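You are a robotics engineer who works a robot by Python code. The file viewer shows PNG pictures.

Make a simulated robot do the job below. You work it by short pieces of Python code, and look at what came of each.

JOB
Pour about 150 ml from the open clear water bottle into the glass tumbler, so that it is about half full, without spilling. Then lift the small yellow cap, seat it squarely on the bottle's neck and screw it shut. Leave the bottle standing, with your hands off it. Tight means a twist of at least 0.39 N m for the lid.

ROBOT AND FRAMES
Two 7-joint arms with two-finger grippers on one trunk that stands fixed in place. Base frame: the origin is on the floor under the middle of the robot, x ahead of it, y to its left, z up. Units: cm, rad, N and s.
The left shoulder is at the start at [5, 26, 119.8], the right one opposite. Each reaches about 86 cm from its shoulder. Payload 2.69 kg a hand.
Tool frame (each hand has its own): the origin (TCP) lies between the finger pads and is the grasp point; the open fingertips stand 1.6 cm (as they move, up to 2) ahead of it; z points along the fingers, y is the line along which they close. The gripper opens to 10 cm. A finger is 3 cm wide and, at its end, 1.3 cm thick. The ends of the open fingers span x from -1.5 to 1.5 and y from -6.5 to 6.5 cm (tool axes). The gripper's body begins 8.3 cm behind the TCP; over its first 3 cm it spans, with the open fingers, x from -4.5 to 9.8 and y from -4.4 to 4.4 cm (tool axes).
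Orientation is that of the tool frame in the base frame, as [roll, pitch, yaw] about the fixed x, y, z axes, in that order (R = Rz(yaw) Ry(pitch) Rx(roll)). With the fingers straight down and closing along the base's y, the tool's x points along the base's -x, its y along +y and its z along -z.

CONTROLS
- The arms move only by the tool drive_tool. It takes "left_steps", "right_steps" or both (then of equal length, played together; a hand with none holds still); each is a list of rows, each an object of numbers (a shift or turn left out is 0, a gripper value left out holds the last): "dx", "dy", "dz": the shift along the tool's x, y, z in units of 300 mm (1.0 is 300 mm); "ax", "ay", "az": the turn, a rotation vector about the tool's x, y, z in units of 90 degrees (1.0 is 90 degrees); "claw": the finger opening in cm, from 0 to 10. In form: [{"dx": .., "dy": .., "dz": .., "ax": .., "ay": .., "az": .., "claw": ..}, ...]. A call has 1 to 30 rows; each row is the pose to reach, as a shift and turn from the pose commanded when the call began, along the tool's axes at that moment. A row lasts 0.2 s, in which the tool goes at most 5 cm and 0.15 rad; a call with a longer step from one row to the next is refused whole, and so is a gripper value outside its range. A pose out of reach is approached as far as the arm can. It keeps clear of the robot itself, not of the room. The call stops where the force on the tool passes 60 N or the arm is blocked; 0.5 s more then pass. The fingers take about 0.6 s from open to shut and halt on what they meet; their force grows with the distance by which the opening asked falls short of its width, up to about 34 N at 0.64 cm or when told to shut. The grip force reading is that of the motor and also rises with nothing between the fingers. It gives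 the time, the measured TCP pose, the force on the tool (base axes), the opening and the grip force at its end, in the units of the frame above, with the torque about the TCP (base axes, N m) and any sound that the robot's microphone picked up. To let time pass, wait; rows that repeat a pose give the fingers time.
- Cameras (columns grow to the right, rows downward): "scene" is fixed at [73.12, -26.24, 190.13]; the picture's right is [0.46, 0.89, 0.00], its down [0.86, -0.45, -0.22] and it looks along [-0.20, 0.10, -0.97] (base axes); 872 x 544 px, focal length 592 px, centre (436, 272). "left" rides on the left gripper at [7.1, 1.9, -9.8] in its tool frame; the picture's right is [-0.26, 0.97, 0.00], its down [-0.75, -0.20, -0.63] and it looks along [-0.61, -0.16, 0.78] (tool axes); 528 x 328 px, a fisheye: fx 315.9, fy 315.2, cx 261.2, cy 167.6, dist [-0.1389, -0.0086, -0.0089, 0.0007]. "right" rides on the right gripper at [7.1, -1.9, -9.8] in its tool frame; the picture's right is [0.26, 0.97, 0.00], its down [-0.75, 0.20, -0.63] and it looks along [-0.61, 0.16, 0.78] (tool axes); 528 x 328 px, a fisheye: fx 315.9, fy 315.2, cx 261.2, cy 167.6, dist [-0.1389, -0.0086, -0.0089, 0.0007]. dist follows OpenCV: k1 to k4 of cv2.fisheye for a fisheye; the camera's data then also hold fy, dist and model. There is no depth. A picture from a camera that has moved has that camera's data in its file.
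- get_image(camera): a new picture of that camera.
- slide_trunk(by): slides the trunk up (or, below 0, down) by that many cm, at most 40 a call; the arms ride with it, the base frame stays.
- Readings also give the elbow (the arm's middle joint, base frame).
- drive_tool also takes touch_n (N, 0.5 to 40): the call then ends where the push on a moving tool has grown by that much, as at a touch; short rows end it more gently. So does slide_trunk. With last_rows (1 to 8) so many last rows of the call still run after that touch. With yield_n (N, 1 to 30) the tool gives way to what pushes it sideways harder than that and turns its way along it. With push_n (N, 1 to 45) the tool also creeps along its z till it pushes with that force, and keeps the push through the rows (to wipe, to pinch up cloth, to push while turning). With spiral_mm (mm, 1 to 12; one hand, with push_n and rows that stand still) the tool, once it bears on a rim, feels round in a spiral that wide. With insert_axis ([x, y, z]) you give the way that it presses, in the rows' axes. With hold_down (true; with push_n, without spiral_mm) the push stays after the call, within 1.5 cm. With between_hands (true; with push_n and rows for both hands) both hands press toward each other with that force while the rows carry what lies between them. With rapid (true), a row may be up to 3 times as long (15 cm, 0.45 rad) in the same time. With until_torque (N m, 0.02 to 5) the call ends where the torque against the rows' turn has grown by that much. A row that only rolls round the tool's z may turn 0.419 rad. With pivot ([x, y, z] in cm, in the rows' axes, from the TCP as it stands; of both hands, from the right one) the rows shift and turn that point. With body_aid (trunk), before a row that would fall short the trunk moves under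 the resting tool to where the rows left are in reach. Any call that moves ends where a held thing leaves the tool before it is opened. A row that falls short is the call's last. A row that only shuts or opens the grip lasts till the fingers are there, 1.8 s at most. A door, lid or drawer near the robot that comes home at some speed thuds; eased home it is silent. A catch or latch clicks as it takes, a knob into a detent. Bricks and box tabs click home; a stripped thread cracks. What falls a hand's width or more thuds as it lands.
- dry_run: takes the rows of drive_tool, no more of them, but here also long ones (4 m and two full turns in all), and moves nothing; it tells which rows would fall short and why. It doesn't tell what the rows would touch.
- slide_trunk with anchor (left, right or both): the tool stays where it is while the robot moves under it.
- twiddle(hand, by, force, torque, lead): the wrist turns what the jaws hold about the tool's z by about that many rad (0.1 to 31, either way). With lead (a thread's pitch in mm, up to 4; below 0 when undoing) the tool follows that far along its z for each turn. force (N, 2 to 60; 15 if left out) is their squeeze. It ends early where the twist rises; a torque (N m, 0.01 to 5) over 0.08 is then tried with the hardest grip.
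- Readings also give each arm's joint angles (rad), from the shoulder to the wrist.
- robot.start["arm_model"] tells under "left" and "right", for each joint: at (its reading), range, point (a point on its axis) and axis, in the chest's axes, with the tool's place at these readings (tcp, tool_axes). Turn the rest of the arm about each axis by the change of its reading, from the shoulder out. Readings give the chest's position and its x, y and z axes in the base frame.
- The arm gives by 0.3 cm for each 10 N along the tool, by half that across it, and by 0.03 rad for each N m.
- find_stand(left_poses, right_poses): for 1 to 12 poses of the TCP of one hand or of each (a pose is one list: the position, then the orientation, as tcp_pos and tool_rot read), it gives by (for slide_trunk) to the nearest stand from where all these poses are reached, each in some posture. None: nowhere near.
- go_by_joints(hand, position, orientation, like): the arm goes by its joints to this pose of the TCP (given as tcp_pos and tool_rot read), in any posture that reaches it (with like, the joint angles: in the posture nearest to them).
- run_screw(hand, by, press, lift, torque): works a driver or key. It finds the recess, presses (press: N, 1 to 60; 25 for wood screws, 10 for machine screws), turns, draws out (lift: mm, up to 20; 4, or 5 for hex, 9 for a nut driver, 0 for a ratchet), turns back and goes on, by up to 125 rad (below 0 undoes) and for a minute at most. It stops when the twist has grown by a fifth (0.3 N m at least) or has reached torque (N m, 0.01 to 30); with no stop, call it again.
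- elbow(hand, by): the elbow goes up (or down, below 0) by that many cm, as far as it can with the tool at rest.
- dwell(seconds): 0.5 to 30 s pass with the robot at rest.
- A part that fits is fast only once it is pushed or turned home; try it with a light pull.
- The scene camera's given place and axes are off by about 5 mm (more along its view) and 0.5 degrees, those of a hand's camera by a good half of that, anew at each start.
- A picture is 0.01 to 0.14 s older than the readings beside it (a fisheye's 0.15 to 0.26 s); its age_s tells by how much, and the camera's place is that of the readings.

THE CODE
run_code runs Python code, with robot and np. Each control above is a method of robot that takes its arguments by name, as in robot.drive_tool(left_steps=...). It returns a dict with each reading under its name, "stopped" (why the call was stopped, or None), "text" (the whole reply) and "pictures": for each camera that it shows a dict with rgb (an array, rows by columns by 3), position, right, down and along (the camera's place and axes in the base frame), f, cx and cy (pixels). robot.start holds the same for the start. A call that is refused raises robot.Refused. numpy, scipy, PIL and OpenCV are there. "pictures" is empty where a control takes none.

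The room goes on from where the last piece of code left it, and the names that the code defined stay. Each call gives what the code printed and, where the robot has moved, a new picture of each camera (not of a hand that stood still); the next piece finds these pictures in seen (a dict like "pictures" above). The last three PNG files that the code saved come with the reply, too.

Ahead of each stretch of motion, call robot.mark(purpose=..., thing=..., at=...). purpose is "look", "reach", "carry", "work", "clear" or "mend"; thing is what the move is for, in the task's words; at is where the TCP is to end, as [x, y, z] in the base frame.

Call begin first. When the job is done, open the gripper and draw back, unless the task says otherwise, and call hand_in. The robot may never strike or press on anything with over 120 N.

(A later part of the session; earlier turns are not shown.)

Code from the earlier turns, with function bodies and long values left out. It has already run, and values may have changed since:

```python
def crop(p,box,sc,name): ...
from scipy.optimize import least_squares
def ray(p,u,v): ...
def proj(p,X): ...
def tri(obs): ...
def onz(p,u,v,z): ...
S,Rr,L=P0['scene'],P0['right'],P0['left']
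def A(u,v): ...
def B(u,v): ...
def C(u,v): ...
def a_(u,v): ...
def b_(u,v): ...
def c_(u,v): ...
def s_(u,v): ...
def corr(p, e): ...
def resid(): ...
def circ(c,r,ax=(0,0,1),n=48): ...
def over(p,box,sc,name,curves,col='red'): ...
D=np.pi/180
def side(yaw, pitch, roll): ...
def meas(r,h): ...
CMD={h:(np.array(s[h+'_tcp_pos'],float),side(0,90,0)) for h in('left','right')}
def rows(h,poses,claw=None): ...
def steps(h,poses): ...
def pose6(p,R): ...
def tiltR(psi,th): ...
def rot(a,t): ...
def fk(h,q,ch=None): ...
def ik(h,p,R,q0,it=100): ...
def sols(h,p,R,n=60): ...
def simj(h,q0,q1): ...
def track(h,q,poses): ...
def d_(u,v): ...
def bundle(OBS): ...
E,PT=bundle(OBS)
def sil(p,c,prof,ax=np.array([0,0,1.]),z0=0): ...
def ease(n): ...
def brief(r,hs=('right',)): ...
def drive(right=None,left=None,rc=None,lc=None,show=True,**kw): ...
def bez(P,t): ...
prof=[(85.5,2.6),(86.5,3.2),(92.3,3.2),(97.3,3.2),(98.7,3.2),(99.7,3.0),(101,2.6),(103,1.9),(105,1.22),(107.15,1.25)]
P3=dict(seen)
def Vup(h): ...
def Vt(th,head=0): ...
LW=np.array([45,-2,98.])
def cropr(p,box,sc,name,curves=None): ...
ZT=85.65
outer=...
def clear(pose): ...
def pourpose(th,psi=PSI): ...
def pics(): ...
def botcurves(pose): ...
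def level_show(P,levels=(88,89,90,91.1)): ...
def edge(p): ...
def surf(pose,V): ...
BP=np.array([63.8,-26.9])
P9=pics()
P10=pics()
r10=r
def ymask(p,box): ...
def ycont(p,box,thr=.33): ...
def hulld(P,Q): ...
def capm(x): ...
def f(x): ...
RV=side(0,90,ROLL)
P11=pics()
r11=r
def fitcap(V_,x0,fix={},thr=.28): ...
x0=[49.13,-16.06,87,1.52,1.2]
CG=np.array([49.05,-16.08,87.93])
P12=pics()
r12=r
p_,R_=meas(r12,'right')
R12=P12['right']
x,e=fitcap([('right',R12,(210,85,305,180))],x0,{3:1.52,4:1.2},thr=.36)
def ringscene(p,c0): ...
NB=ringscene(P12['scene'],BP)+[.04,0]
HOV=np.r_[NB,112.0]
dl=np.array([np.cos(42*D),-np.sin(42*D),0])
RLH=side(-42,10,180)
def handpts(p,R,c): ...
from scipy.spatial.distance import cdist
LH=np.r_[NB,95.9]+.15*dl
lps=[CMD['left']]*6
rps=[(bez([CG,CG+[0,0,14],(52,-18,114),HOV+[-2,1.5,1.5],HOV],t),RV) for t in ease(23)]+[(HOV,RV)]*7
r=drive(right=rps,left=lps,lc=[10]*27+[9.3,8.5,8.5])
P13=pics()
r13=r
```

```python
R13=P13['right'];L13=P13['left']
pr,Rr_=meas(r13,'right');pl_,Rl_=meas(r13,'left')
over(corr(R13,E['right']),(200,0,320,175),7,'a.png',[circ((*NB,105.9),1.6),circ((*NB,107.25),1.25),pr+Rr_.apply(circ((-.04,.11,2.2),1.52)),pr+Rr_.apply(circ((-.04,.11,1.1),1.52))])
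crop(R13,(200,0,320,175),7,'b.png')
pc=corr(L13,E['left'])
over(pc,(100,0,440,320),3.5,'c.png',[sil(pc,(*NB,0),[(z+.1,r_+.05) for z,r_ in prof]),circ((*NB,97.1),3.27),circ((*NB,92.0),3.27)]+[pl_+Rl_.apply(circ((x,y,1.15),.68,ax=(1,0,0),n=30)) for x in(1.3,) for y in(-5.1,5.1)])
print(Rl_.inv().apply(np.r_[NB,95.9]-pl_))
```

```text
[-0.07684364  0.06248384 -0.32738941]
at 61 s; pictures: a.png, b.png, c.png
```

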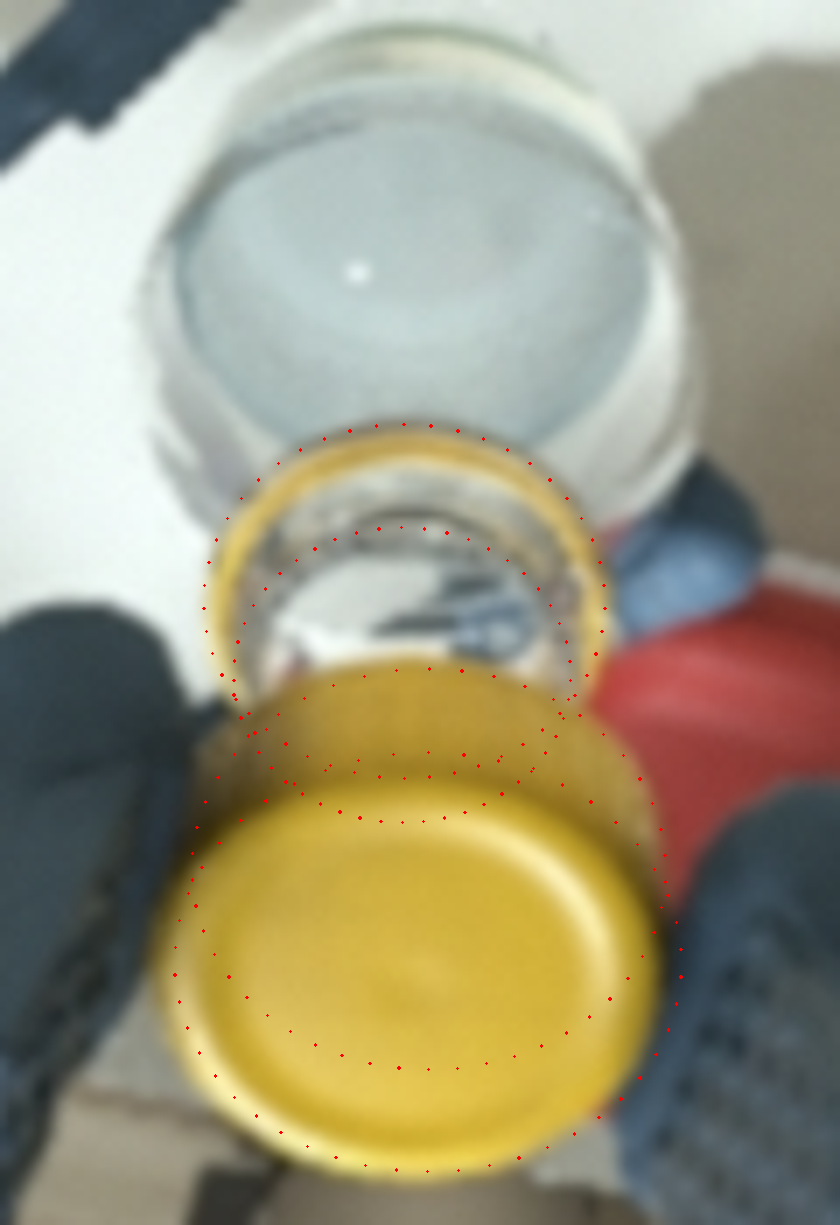

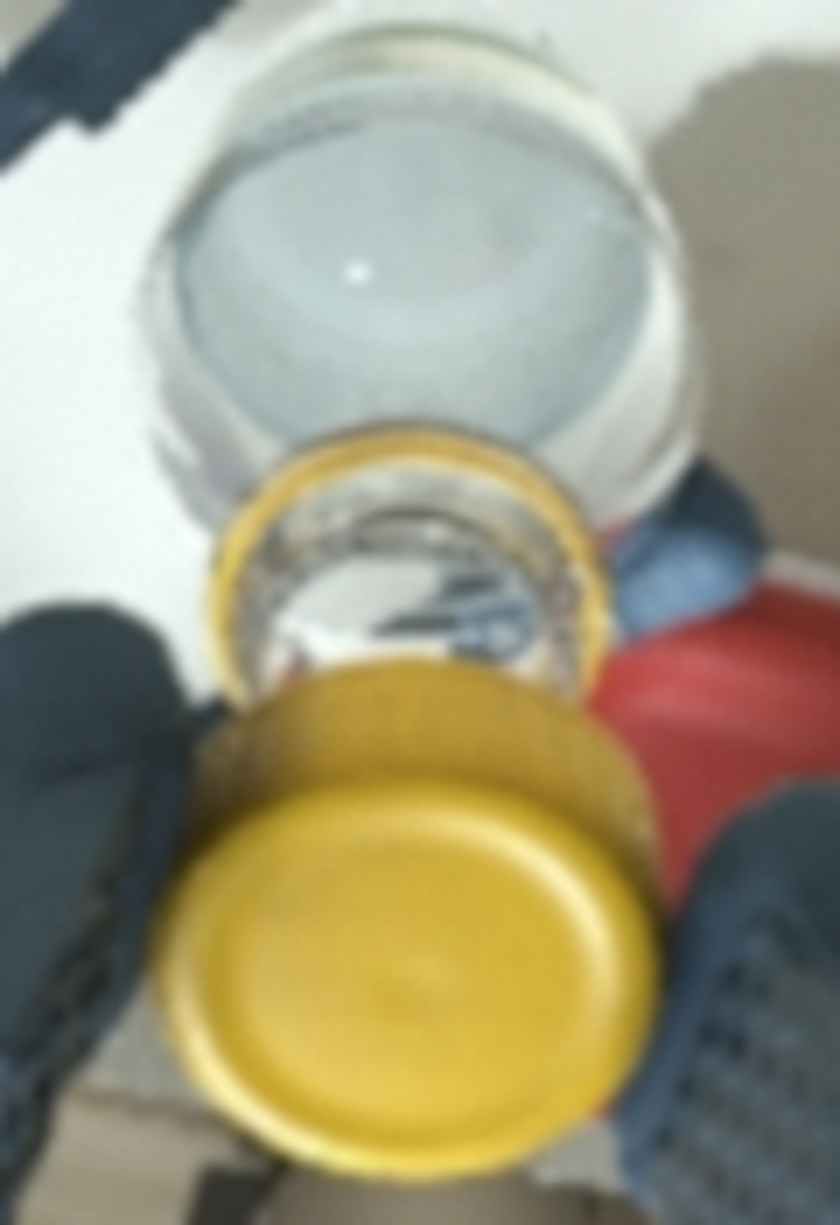

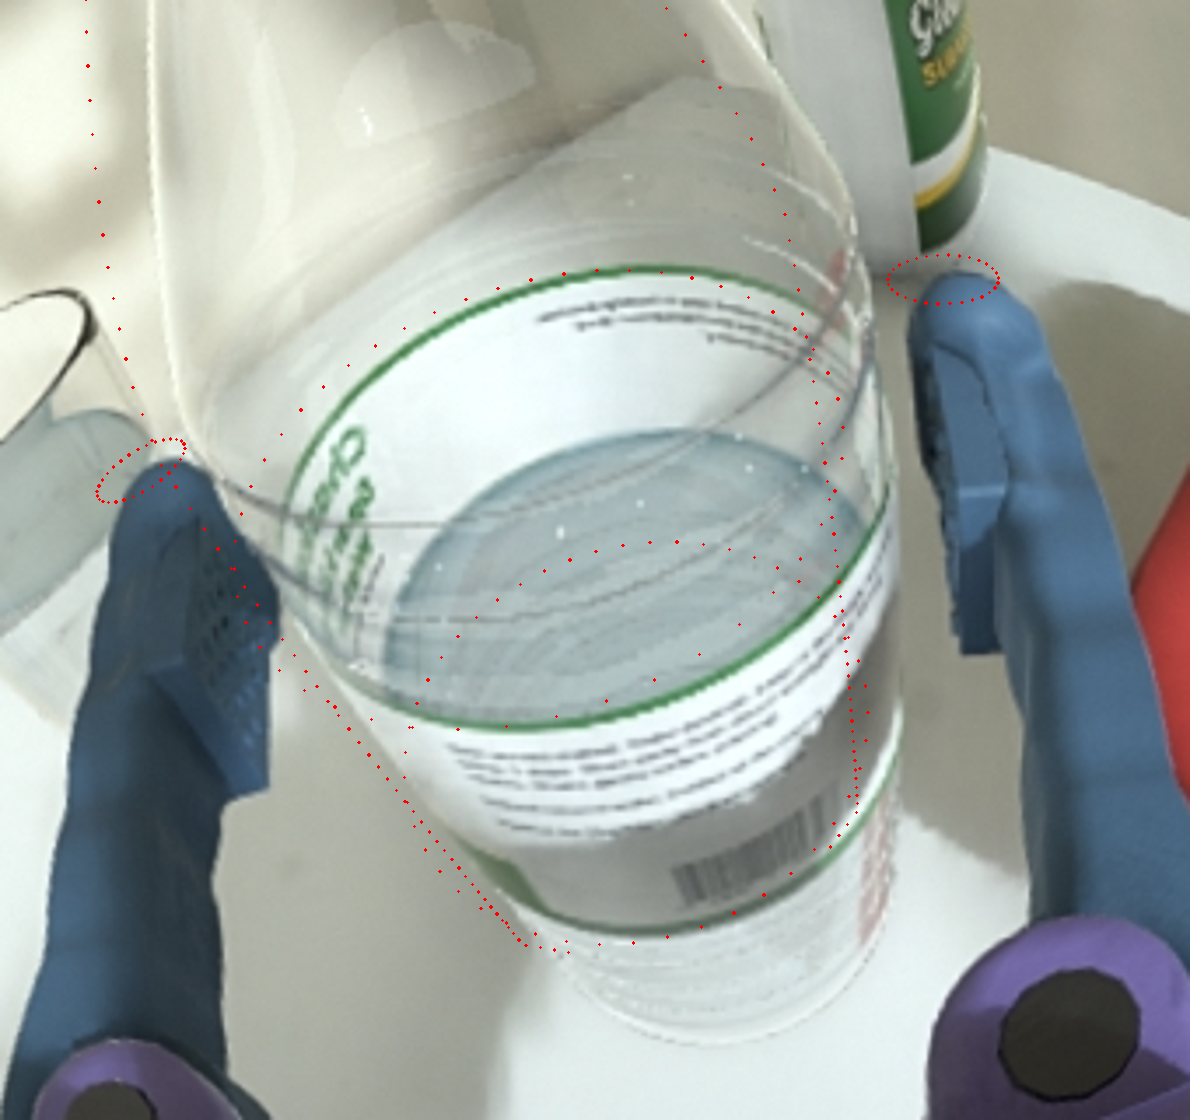

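```python
LH2=LH+RLH.apply([0,.26,0])
robot.mark(purpose='reach',thing='water bottle (hold it steady)',at=LH2.tolist())
r=drive(left=[(LH2,RLH)]*4,lc=[7.6,6.7,5.9,5.15])
P14=pics();r14=r;brief(r)
R14=P14['right'];pr,Rr_=meas(r14,'right')
over(corr(R14,E['right']),(200,0,320,175),7,'a.png',[circ((*NB,105.9),1.6),circ((*NB,107.25),1.25),pr+Rr_.apply(circ((-.02,-.01,2.22),1.54)),pr+Rr_.apply(circ((-.02,-.01,1.07),1.54))])
```

```text
t 62.4 stopped None
left {'tcp_pos': [63.81, -27.18, 95.96], 'tool_rot': [-3.111, -1.4, -0.757], 'contact_force': [0.3, -1.1, -0.3], 'mean force': [0.08, -0.19, -0.08], 'moment': [0.03, -0.01, 0.04], 'opening': 5.87, 'gripper_force': 23.2, 'joint angles': [1.061, -0.353, -1.405, 0.696, -0.485, -0.323, -1.604], 'elbow': [31.51, 12.92, 105.38]}
left joints allow a turn about the tool's z of [2.094, -0.524]
t 62.4 stopped None
right {'tcp_pos': [63.72, -27.0, 112.09], 'tool_rot': [3.139, -0.001, 0.001], 'contact_force': [0.3, -0.1, 0.2], 'mean force': [-0.24, 0.33, -0.28], 'moment': [0.04, -0.01, 0.02], 'opening': 3.15, 'gripper_force': 27.9, 'joint angles': [1.719, 0.461, -1.421, 0.913, 1.543, -1.824, -2.683], 'elbow': [35.22, -38.81, 124.68]}
left joints allow a turn about the tool's z of [2.094, -0.524]
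at 62 s; pictures: scene, left, a.png
```

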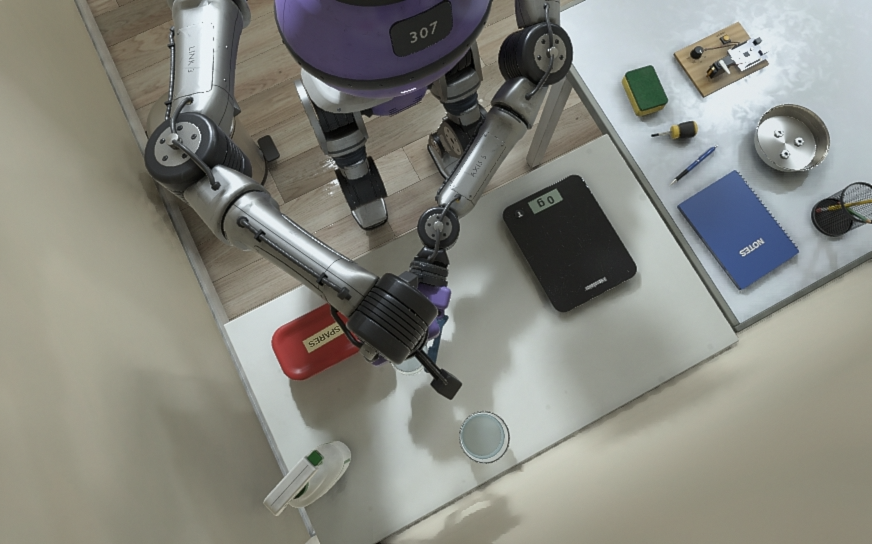

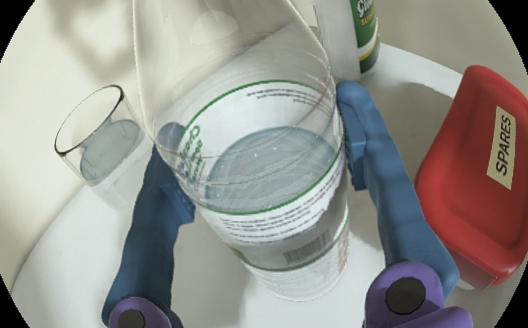

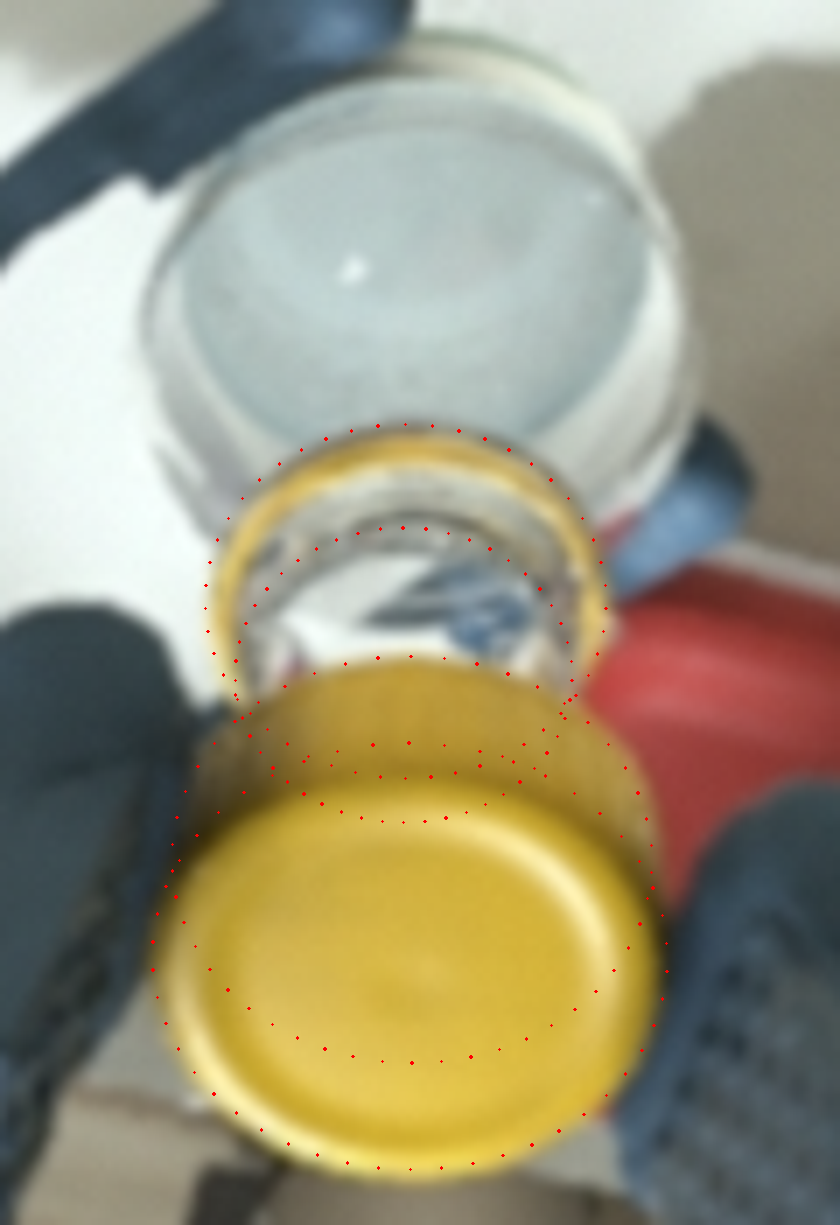

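```python
XY=HOV[:2]+[.03,.06]
robot.mark(purpose='carry',thing='small yellow cap, seated on the bottle neck',at=[*XY.tolist(),108.7])
zsq=[111.5,111,110.55,110.15,109.85,109.6,109.4,109.2,109.05,108.9,108.75,108.6,108.45,108.3,108.15]
r=drive(right=[(np.r_[XY,z],RV) for z in zsq],touch_n=3)
P15=pics();r15=r;brief(r,('left',))
def capview(P,r,name='a.png'):
    pr,Rr_=meas(r,'right')
    over(corr(P['right'],E['right']),(200,20,320,185),7,name,[circ((*NB,105.9),1.6),pr+Rr_.apply(circ((-.02,-.01,2.22),1.54)),pr+Rr_.apply(circ((-.02,-.01,1.07),1.54))])
    crop(P['right'],(200,20,320,185),7,'b.png')
capview(P15,r)
```

```text
t 65.0 stopped stopped in row 10 (right hand): the force on the tool changed by as much as was asked; the commanded pose now lies on the row's line, as far along as the tool got
right {'tcp_pos': [63.71, -26.87, 109.33], 'tool_rot': [3.139, -0.001, 0.001], 'contact_force': [-0.1, -0.8, -0.5], 'moment': [0.0, 0.03, 0.02], 'opening': 3.15, 'gripper_force': 28.6, 'joint angles': [1.67, 0.476, -1.417, 0.953, 1.525, -1.784, -2.663], 'elbow': [35.01, -39.31, 123.05]}
right joints allow a turn about the tool's z of [5.585, -0.349]
stopped in row 10 (right hand) the force on the tool changed by as much as was asked; the commanded pose now lies on the row's line, as far along as the tool got
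t 65.0 stopped stopped in row 10 (right hand): the force on the tool changed by as much as was asked; the commanded pose now lies on the row's line, as far along as the tool got
left {'tcp_pos': [63.81, -27.18, 95.97], 'tool_rot': [-3.116, -1.392, -0.749], 'contact_force': [0.2, -0.9, 0.4], 'moment': [-0.03, -0.08, -0.01], 'opening': 5.79, 'gripper_force': 30.6, 'joint angles': [1.068, -0.351, -1.415, 0.698, -0.456, -0.325, -1.618], 'elbow': [31.53, 12.92, 105.55]}
right joints allow a turn about the tool's z of [5.585, -0.349]
stopped in row 10 (right hand) the force on the tool changed by as much as was asked; the commanded pose now lies on the row's line, as far along as the tool got
at 65 s; pictures: scene, right, a.png, b.png
```

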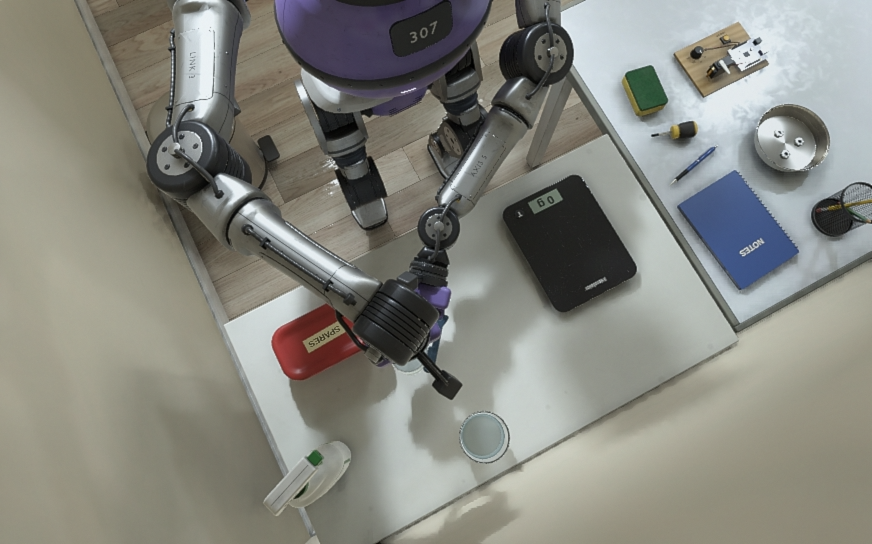

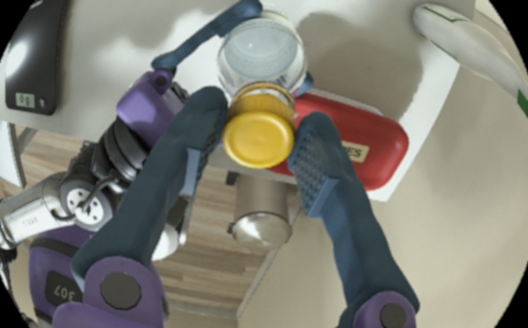

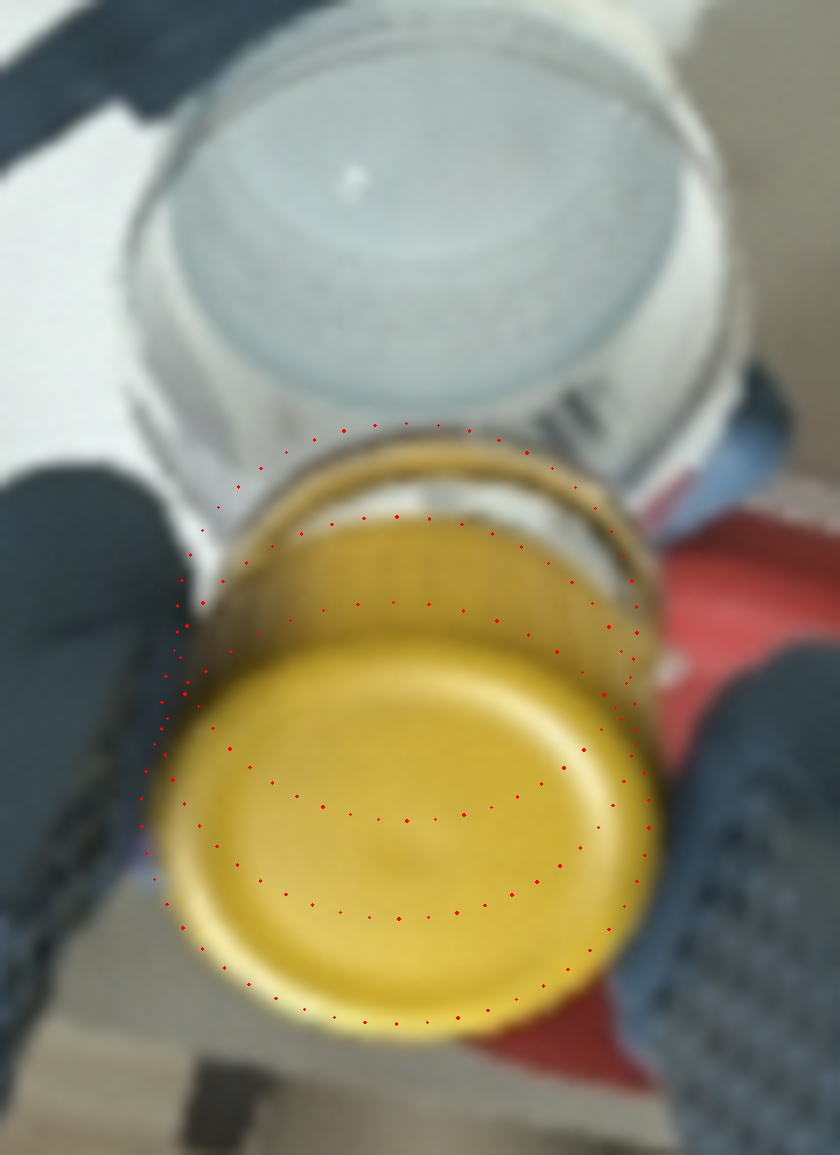

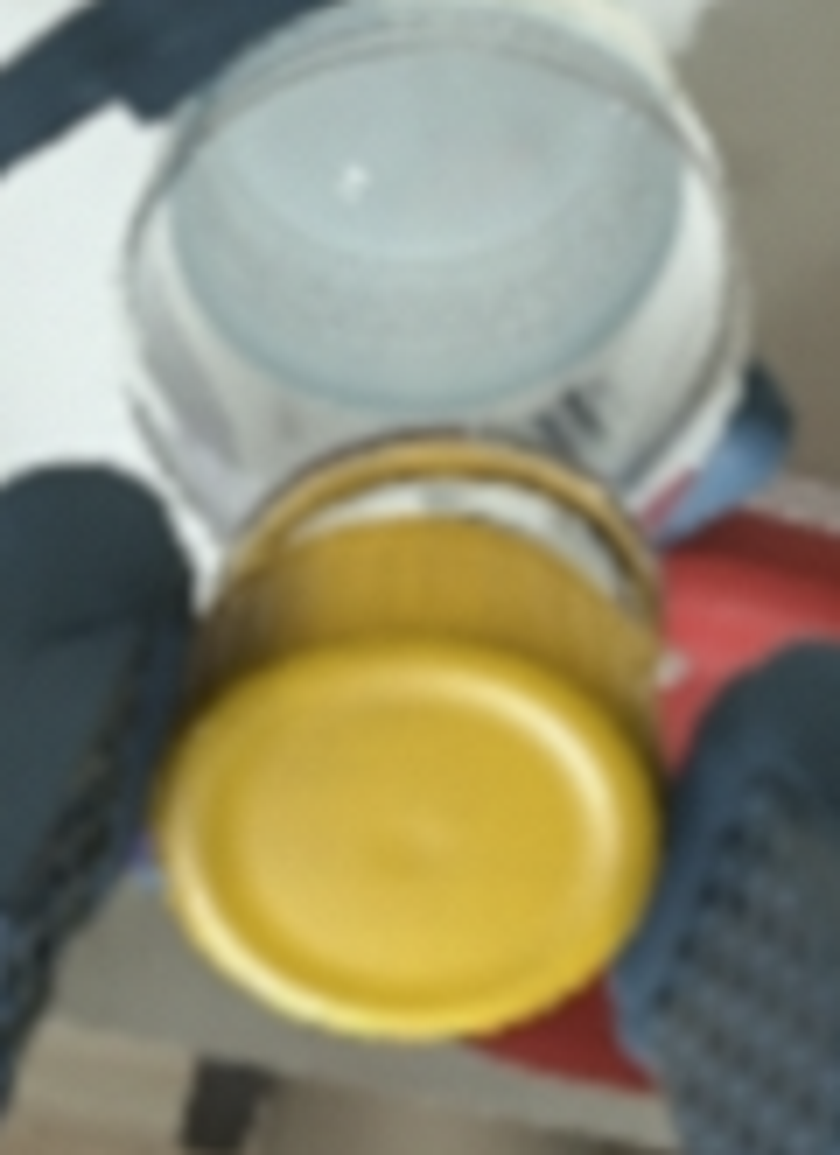

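```python
def toolcam(p,r,h):
    pr,Rr_=meas(r,h);q=corr(p,E[h]);q['position']=Rr_.inv().apply(q['position']-pr)
    for k in('right','down','along'):q[k]=Rr_.inv().apply(q[k])
    return q
for P,rr in((P10,r10),(P11,r11),(P12,r12),(P13,r13),(P14,r14),(P15,r15)):
    pr,Rr_=meas(rr,'right');print(Rr_.inv().apply(P['right']['position']-pr).round(2),Rr_.inv().apply(P['right']['along']).round(4))
TCAM=toolcam(R14,r14,'right')
def fitring(pts,box,sc,z):
    Q=np.array([onz(TCAM,box[0]+u/sc-.5,box[1]+v/sc-.5,z)[:2] for u,v in pts])
    o=least_squares(lambda x:np.linalg.norm(Q-x[:2],axis=1)-x[2],[0,0,1.6]);o2=least_squares(lambda x:np.linalg.norm(Q-x[:2],axis=1)-1.58,[0,0]);return o.x.round(2),o2.x.round(2)
print('now',fitring([(232,556),(280,503),(350,456),(440,437),(530,456),(600,505),(645,565),(662,630)],(200,20),7,109.33-105.95))
print('hover',fitring([(225,680),(213,610),(235,530),(300,465),(410,433),(520,463),(585,530),(608,610),(597,675)],(200,0),7,112.09-105.95))
print('cap',fitring([(215,600),(290,545),(350,522),(410,516),(480,524),(560,555),(620,605),(652,660)],(200,20),7,2.22))
```

```text
[ 7.26 -1.93 -9.87] [-0.6086  0.1585  0.7775]
[ 7.17 -1.89 -9.87] [-0.608   0.1621  0.7771]
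[ 7.13 -1.86 -9.76] [-0.6088  0.1599  0.777 ]
[ 7.15 -1.95 -9.76] [-0.6088  0.1603  0.7769]
[ 7.15 -1.95 -9.77] [-0.6089  0.1603  0.7769]
[ 7.25 -1.89 -9.92] [-0.6088  0.1607  0.7768]
now (array([0.05, 0.14, 1.53]), array([-0.02,  0.15]))
hover (array([-0.01, -0.07,  1.59]), array([-0.  , -0.07]))
cap (array([-0.08,  0.03,  1.61]), array([-0.04,  0.03]))
at 65 s; pictures: none, as the robot has not moved
```

```python
def rel(dx=0,dy=0,dz=0,az=0,claw=None):
    d=dict(dx=dx/30,dy=dy/30,dz=dz/30,az=az/(np.pi/2))
    if claw is not None:d['claw']=claw
    return d
r=robot.drive_tool(right_steps=[rel(.02,.1,0),rel(.03,.14,0)]+[rel(.03,.14,z) for z in np.arange(.12,1.25,.12)],touch_n=4)
brief(r,('right','left'));CMD['right']=meas(r,'right')
P16=pics();r16=r
def capview(P,r):
    z=r['right_tcp_pos'][2]-105.95
    q=dict(TCAM);q['rgb']=P['right']['rgb']
    over(q,(200,20,320,185),7,'a.png',[circ((0,0,z),1.58),circ((-.02,0,2.22),1.54)])
    crop(q,(200,20,320,185),7,'b.png')
capview(P16,r)
```

```text
t 67.5 stopped stopped in row 10 (right hand): the force on the tool changed by as much as was asked; the commanded pose now lies on the row's line, as far along as the tool got
right {'tcp_pos': [63.74, -26.96, 108.64], 'tool_rot': [3.141, 0.0, 0.001], 'contact_force': [0.1, -0.1, 0.9], 'moment': [0.03, 0.02, 0.01], 'opening': 3.15, 'gripper_force': 28.6, 'joint angles': [1.658, 0.483, -1.415, 0.962, 1.522, -1.775, -2.663], 'elbow': [34.92, -39.6, 122.66]}
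left {'tcp_pos': [63.81, -27.17, 95.97], 'tool_rot': [-3.118, -1.392, -0.748], 'contact_force': [-0.1, -0.4, -0.1], 'moment': [-0.04, -0.08, 0.01], 'opening': 5.79, 'gripper_force': 30.8, 'joint angles': [1.068, -0.351, -1.415, 0.698, -0.457, -0.325, -1.616], 'elbow': [31.53, 12.92, 105.55]}
right joints allow a turn about the tool's z of [5.585, -0.349]
stopped in row 10 (right hand) the force on the tool changed by as much as was asked; the commanded pose now lies on the row's line, as far along as the tool got
at 67 s; pictures: scene, right, a.png, b.png
```

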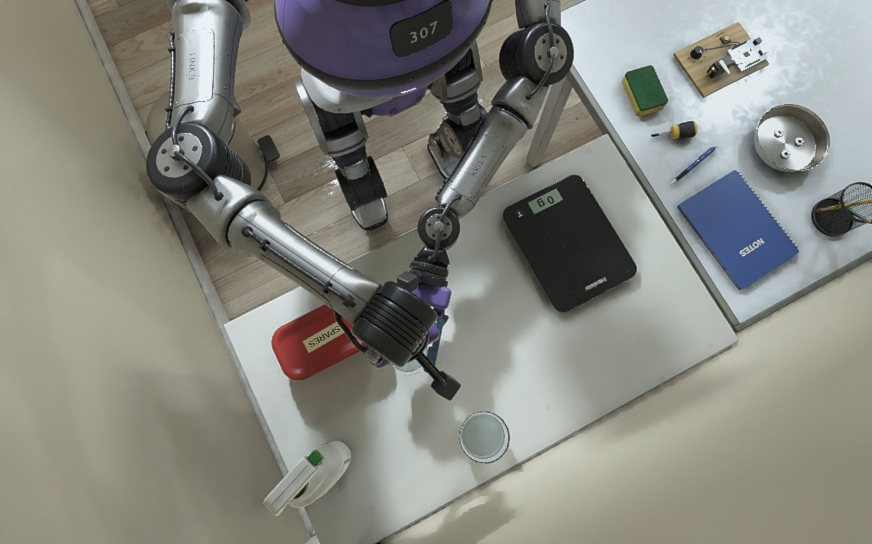

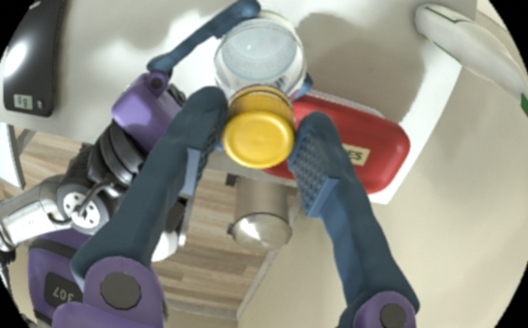

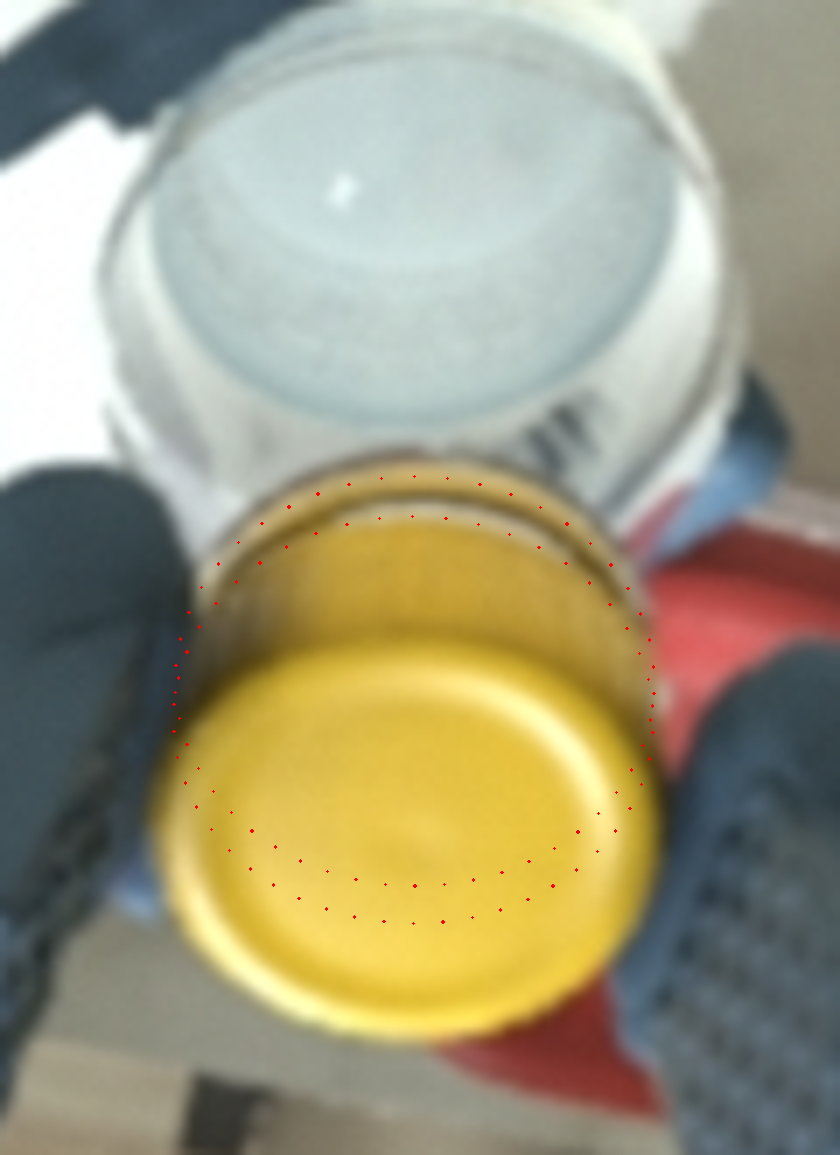

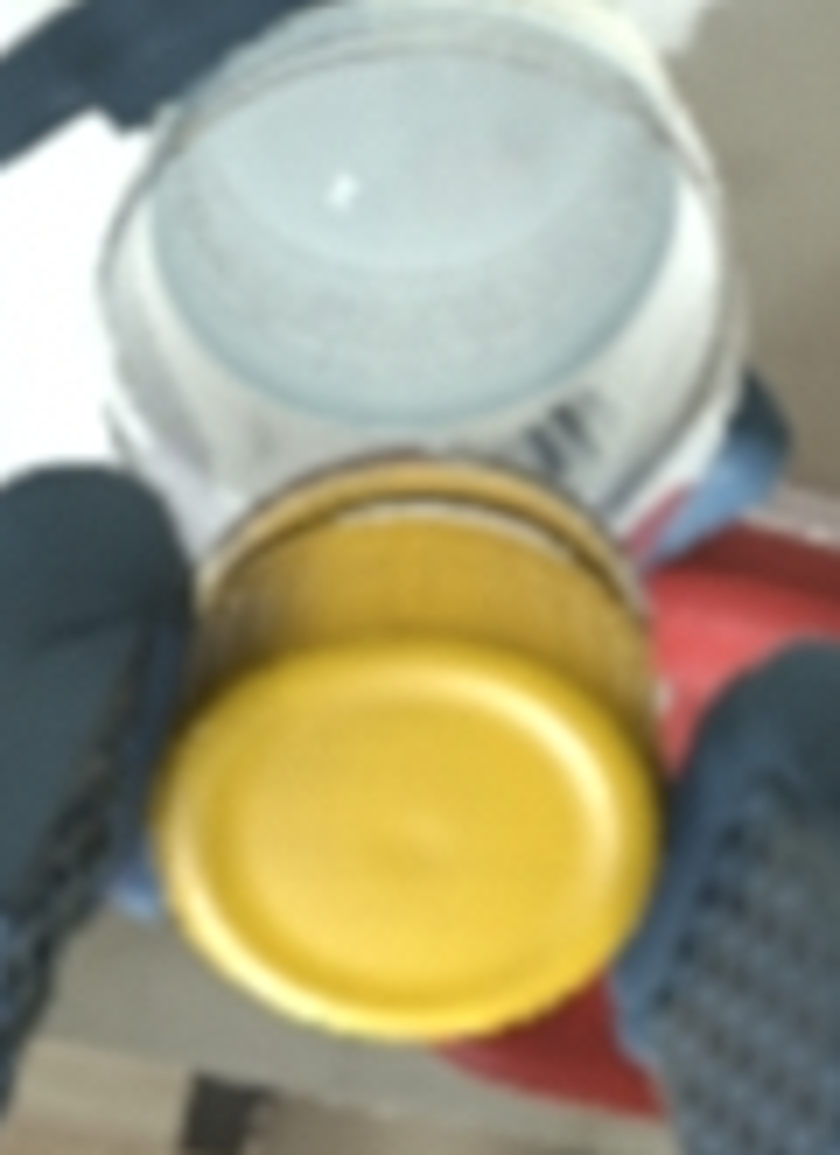

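```python
robot.mark(purpose='work',thing='screw the small yellow cap shut',at=[63.74,-26.96,108.3])
az=np.cumsum([.08,.15]+[.2]*25+[.1])
r=robot.drive_tool(right_steps=[rel(az=a) for a in az],push_n=4,until_torque=0.3)
brief(r,('right','left'))
P17=pics();r17=r;capview(P17,r)
```

```text
t 72.9 stopped stopped in row 25 (right hand): the torque grew by the amount asked; the commanded pose is now the measured one
right {'tcp_pos': [63.66, -26.89, 108.32], 'tool_rot': [-3.135, 0.002, 1.812], 'contact_force': [-0.4, 0.5, 0.7], 'moment': [-0.01, 0.06, -0.47], 'opening': 3.15, 'gripper_force': 28.3, 'joint angles': [1.504, 0.436, -1.072, 0.956, 1.234, -1.92, 1.775], 'elbow': [35.76, -38.48, 118.67]}
left {'tcp_pos': [63.72, -27.11, 95.97], 'tool_rot': [-3.096, -1.388, -0.765], 'contact_force': [0.0, -0.2, 0.0], 'moment': [0.05, 0.0, 0.45], 'opening': 5.79, 'gripper_force': 30.5, 'joint angles': [1.073, -0.356, -1.422, 0.691, -0.442, -0.333, -1.625], 'elbow': [32.14, 12.48, 105.7]}
right joints allow a turn about the tool's z of [1.222, -4.712]
stopped in row 25 (right hand) the torque grew by the amount asked; the commanded pose is now the measured one
at 73 s; pictures: scene, right, a.png, b.png
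```

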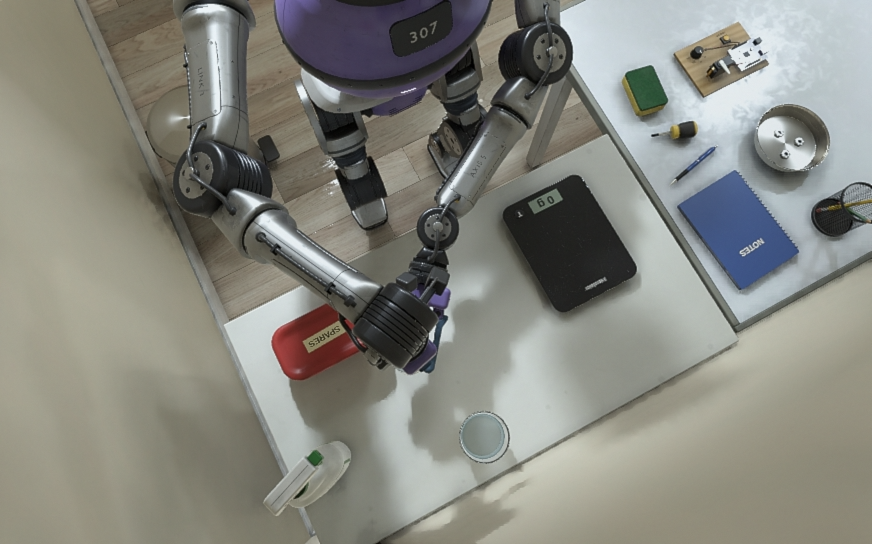

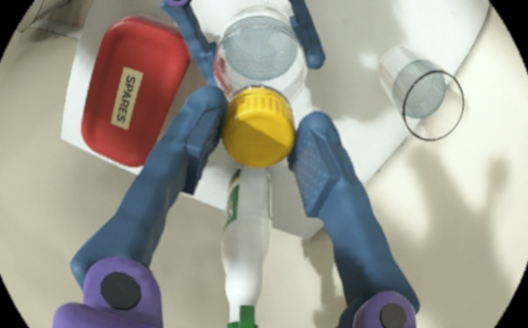

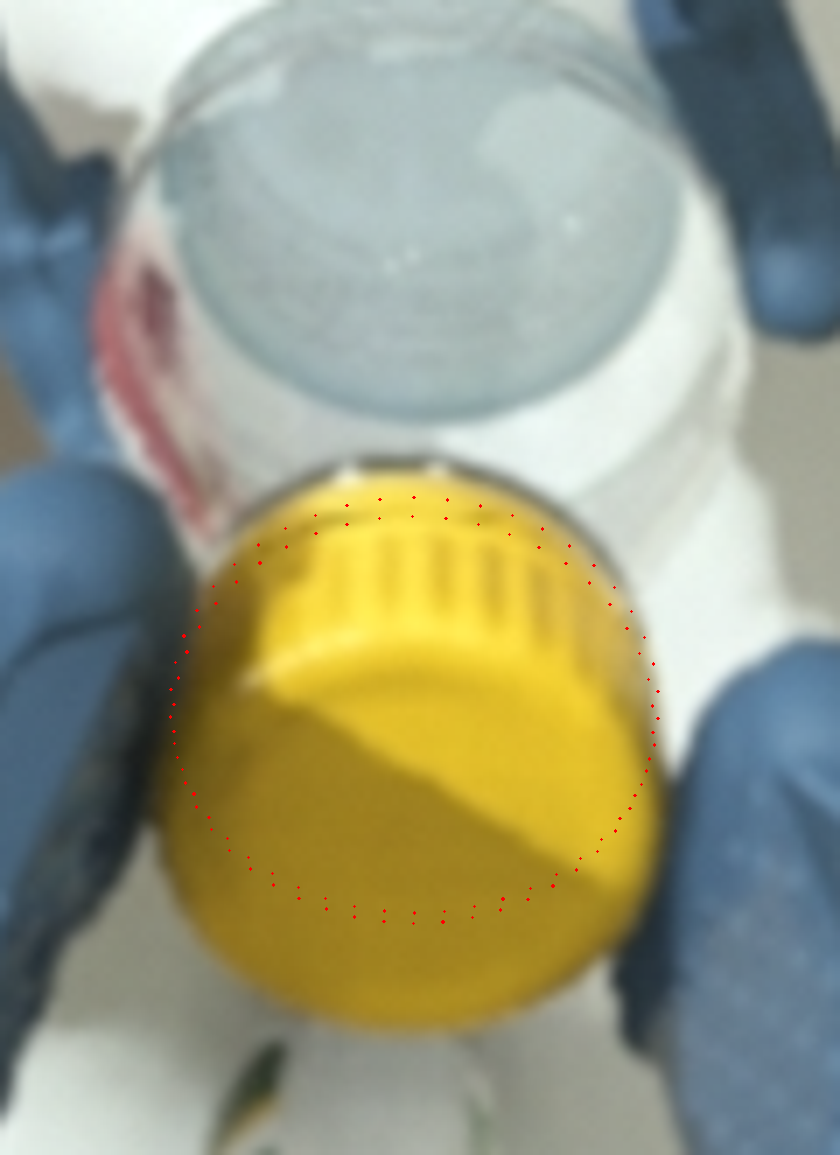

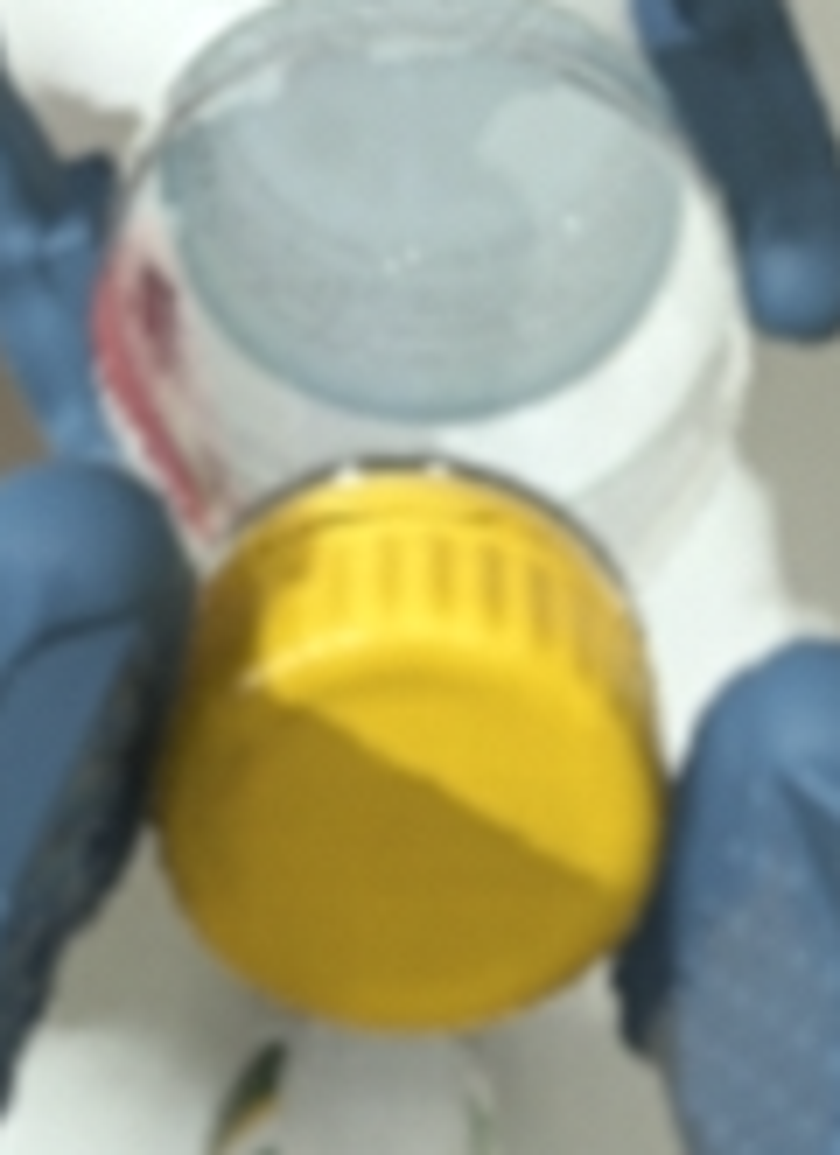

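```python
r=robot.drive_tool(right_steps=[rel(az=a) for a in(.025,.05,.075)])
brief(r,('right','left'))
```

```text
t 73.7 stopped None
right {'tcp_pos': [63.67, -26.88, 108.32], 'tool_rot': [-3.133, 0.004, 1.778], 'contact_force': [-0.6, 0.2, 0.5], 'moment': [-0.03, -0.02, 0.36], 'opening': 3.15, 'gripper_force': 28.4, 'joint angles': [1.504, 0.433, -1.068, 0.953, 1.23, -1.923, 1.81], 'elbow': [35.76, -38.48, 118.67]}
left {'tcp_pos': [63.71, -27.11, 95.97], 'tool_rot': [-3.105, -1.391, -0.782], 'contact_force': [1.5, 1.3, -0.6], 'moment': [-0.03, 0.03, -0.31], 'opening': 5.79, 'gripper_force': 30.9, 'joint angles': [1.079, -0.349, -1.426, 0.691, -0.436, -0.302, -1.625], 'elbow': [31.95, 12.96, 105.9]}
right joints allow a turn about the tool's z of [1.222, -4.712]
at 74 s; pictures: scene
```

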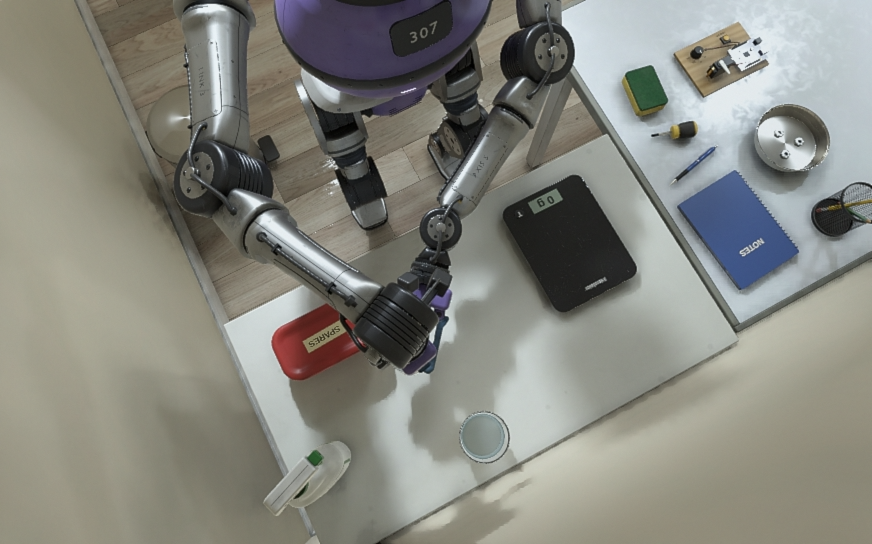

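```python
r=robot.drive_tool(right_steps=[rel(az=a) for a in(.015,.03)])
brief(r,('right','left'));print([l for l in r['text'].split('\n') if 'sound' in l or 'hear' in l])
```

```text
t 74.4 stopped None
right {'tcp_pos': [63.64, -26.85, 108.31], 'tool_rot': [-3.136, 0.002, 1.731], 'contact_force': [-0.2, 0.1, 0.2], 'moment': [-0.02, 0.02, 0.58], 'opening': 3.15, 'gripper_force': 27.9, 'joint angles': [1.501, 0.435, -1.061, 0.958, 1.227, -1.925, 1.855], 'elbow': [35.68, -38.19, 118.76]}
left {'tcp_pos': [63.69, -27.09, 95.96], 'tool_rot': [-3.101, -1.389, -0.794], 'contact_force': [1.0, 0.3, -0.9], 'moment': [0.01, -0.08, -0.53], 'opening': 5.79, 'gripper_force': 30.8, 'joint angles': [1.079, -0.346, -1.426, 0.695, -0.44, -0.293, -1.625], 'elbow': [31.85, 13.15, 105.95]}
right joints allow a turn about the tool's z of [1.047, -4.887]
[]
at 74 s; pictures: scene
```

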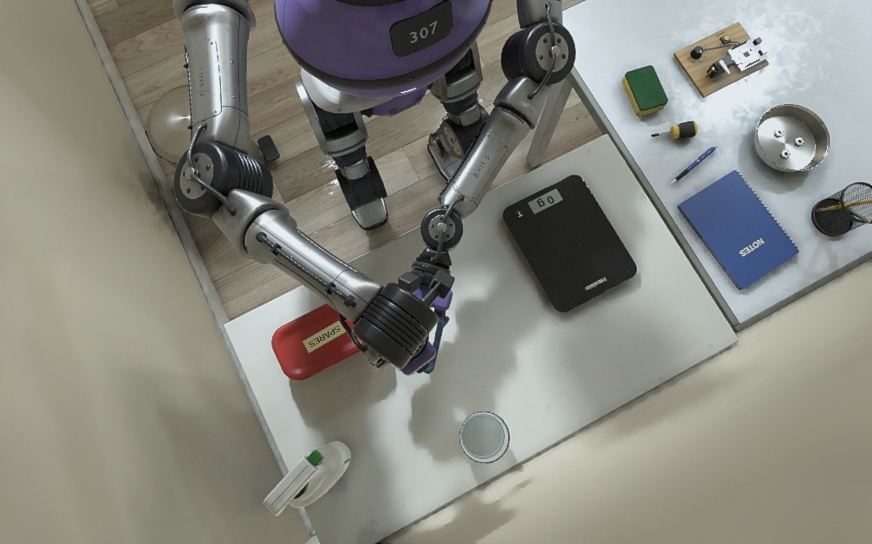

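```python
CMD['right']=meas(r,'right');p0,Rq=CMD['right']
END=np.array([55,-33,116.5])
rps=[(p0,Rq)]*3+[(bez([p0,p0+[0,0,6],END],t),Rq) for t in ease(13)]+[(END,Rq)]*5
LE=LH2-17*dl+[0,0,4]
lps=[(LH2,RLH)]*9+[(bez([LH2,LH2-9*dl+[0,0,.8],LE],t),RLH) for t in ease(12)]
txt=robot.dry_run(right_steps=rows('right',rps),left_steps=rows('left',lps))['text'];print(txt)
dmin=min(cdist(handpts(*a,5),handpts(*b,9)).min() for a,b in zip(rps,lps));print(dmin,steps('right',rps),steps('left',lps))
if 'every row' in txt and dmin>2:
    robot.mark(purpose='clear',thing='capped water bottle',at=END.tolist())
    r=drive(right=rps,left=lps,rc=[3.6]+[5.0]*20,lc=[None]*6+[6.6,8]+[9.0]*13)
    P18=pics()
    crop(P18['scene'],(250,280,540,520),4,'a.png')
    crop(P18['right'],(0,0,528,328),2.5,'b.png')
```

```text
every row is in reach
3.2253829100396842 (np.float64(1.734204140149339), 0.0) (np.float64(2.169673265701653), 0.0)
t 79.6 stopped None
right {'tcp_pos': [55.0, -32.97, 116.52], 'tool_rot': [-3.136, 0.0, 1.726], 'contact_force': [-0.5, -0.6, 0.4], 'moment': [-0.04, -0.02, 0.02], 'opening': 5.01, 'gripper_force': 0.0, 'joint angles': [1.901, 0.791, -1.571, 1.339, 1.751, -1.857, 1.991], 'elbow': [28.43, -47.93, 127.9]}
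left {'tcp_pos': [51.19, -15.91, 100.09], 'tool_rot': [-3.1, -1.39, -0.778], 'contact_force': [-0.3, -0.6, -0.1], 'moment': [0.01, 0.01, -0.01], 'opening': 8.94, 'gripper_force': 0.0, 'joint angles': [1.052, 0.171, -1.529, 1.733, -0.236, -0.831, -1.791], 'elbow': [33.6, 29.84, 103.69]}
left joints allow a turn about the tool's z of [2.618, -1.745]
right joints allow a turn about the tool's z of [1.047, -4.887]
at 80 s; pictures: scene, right, left, a.png, b.png
```

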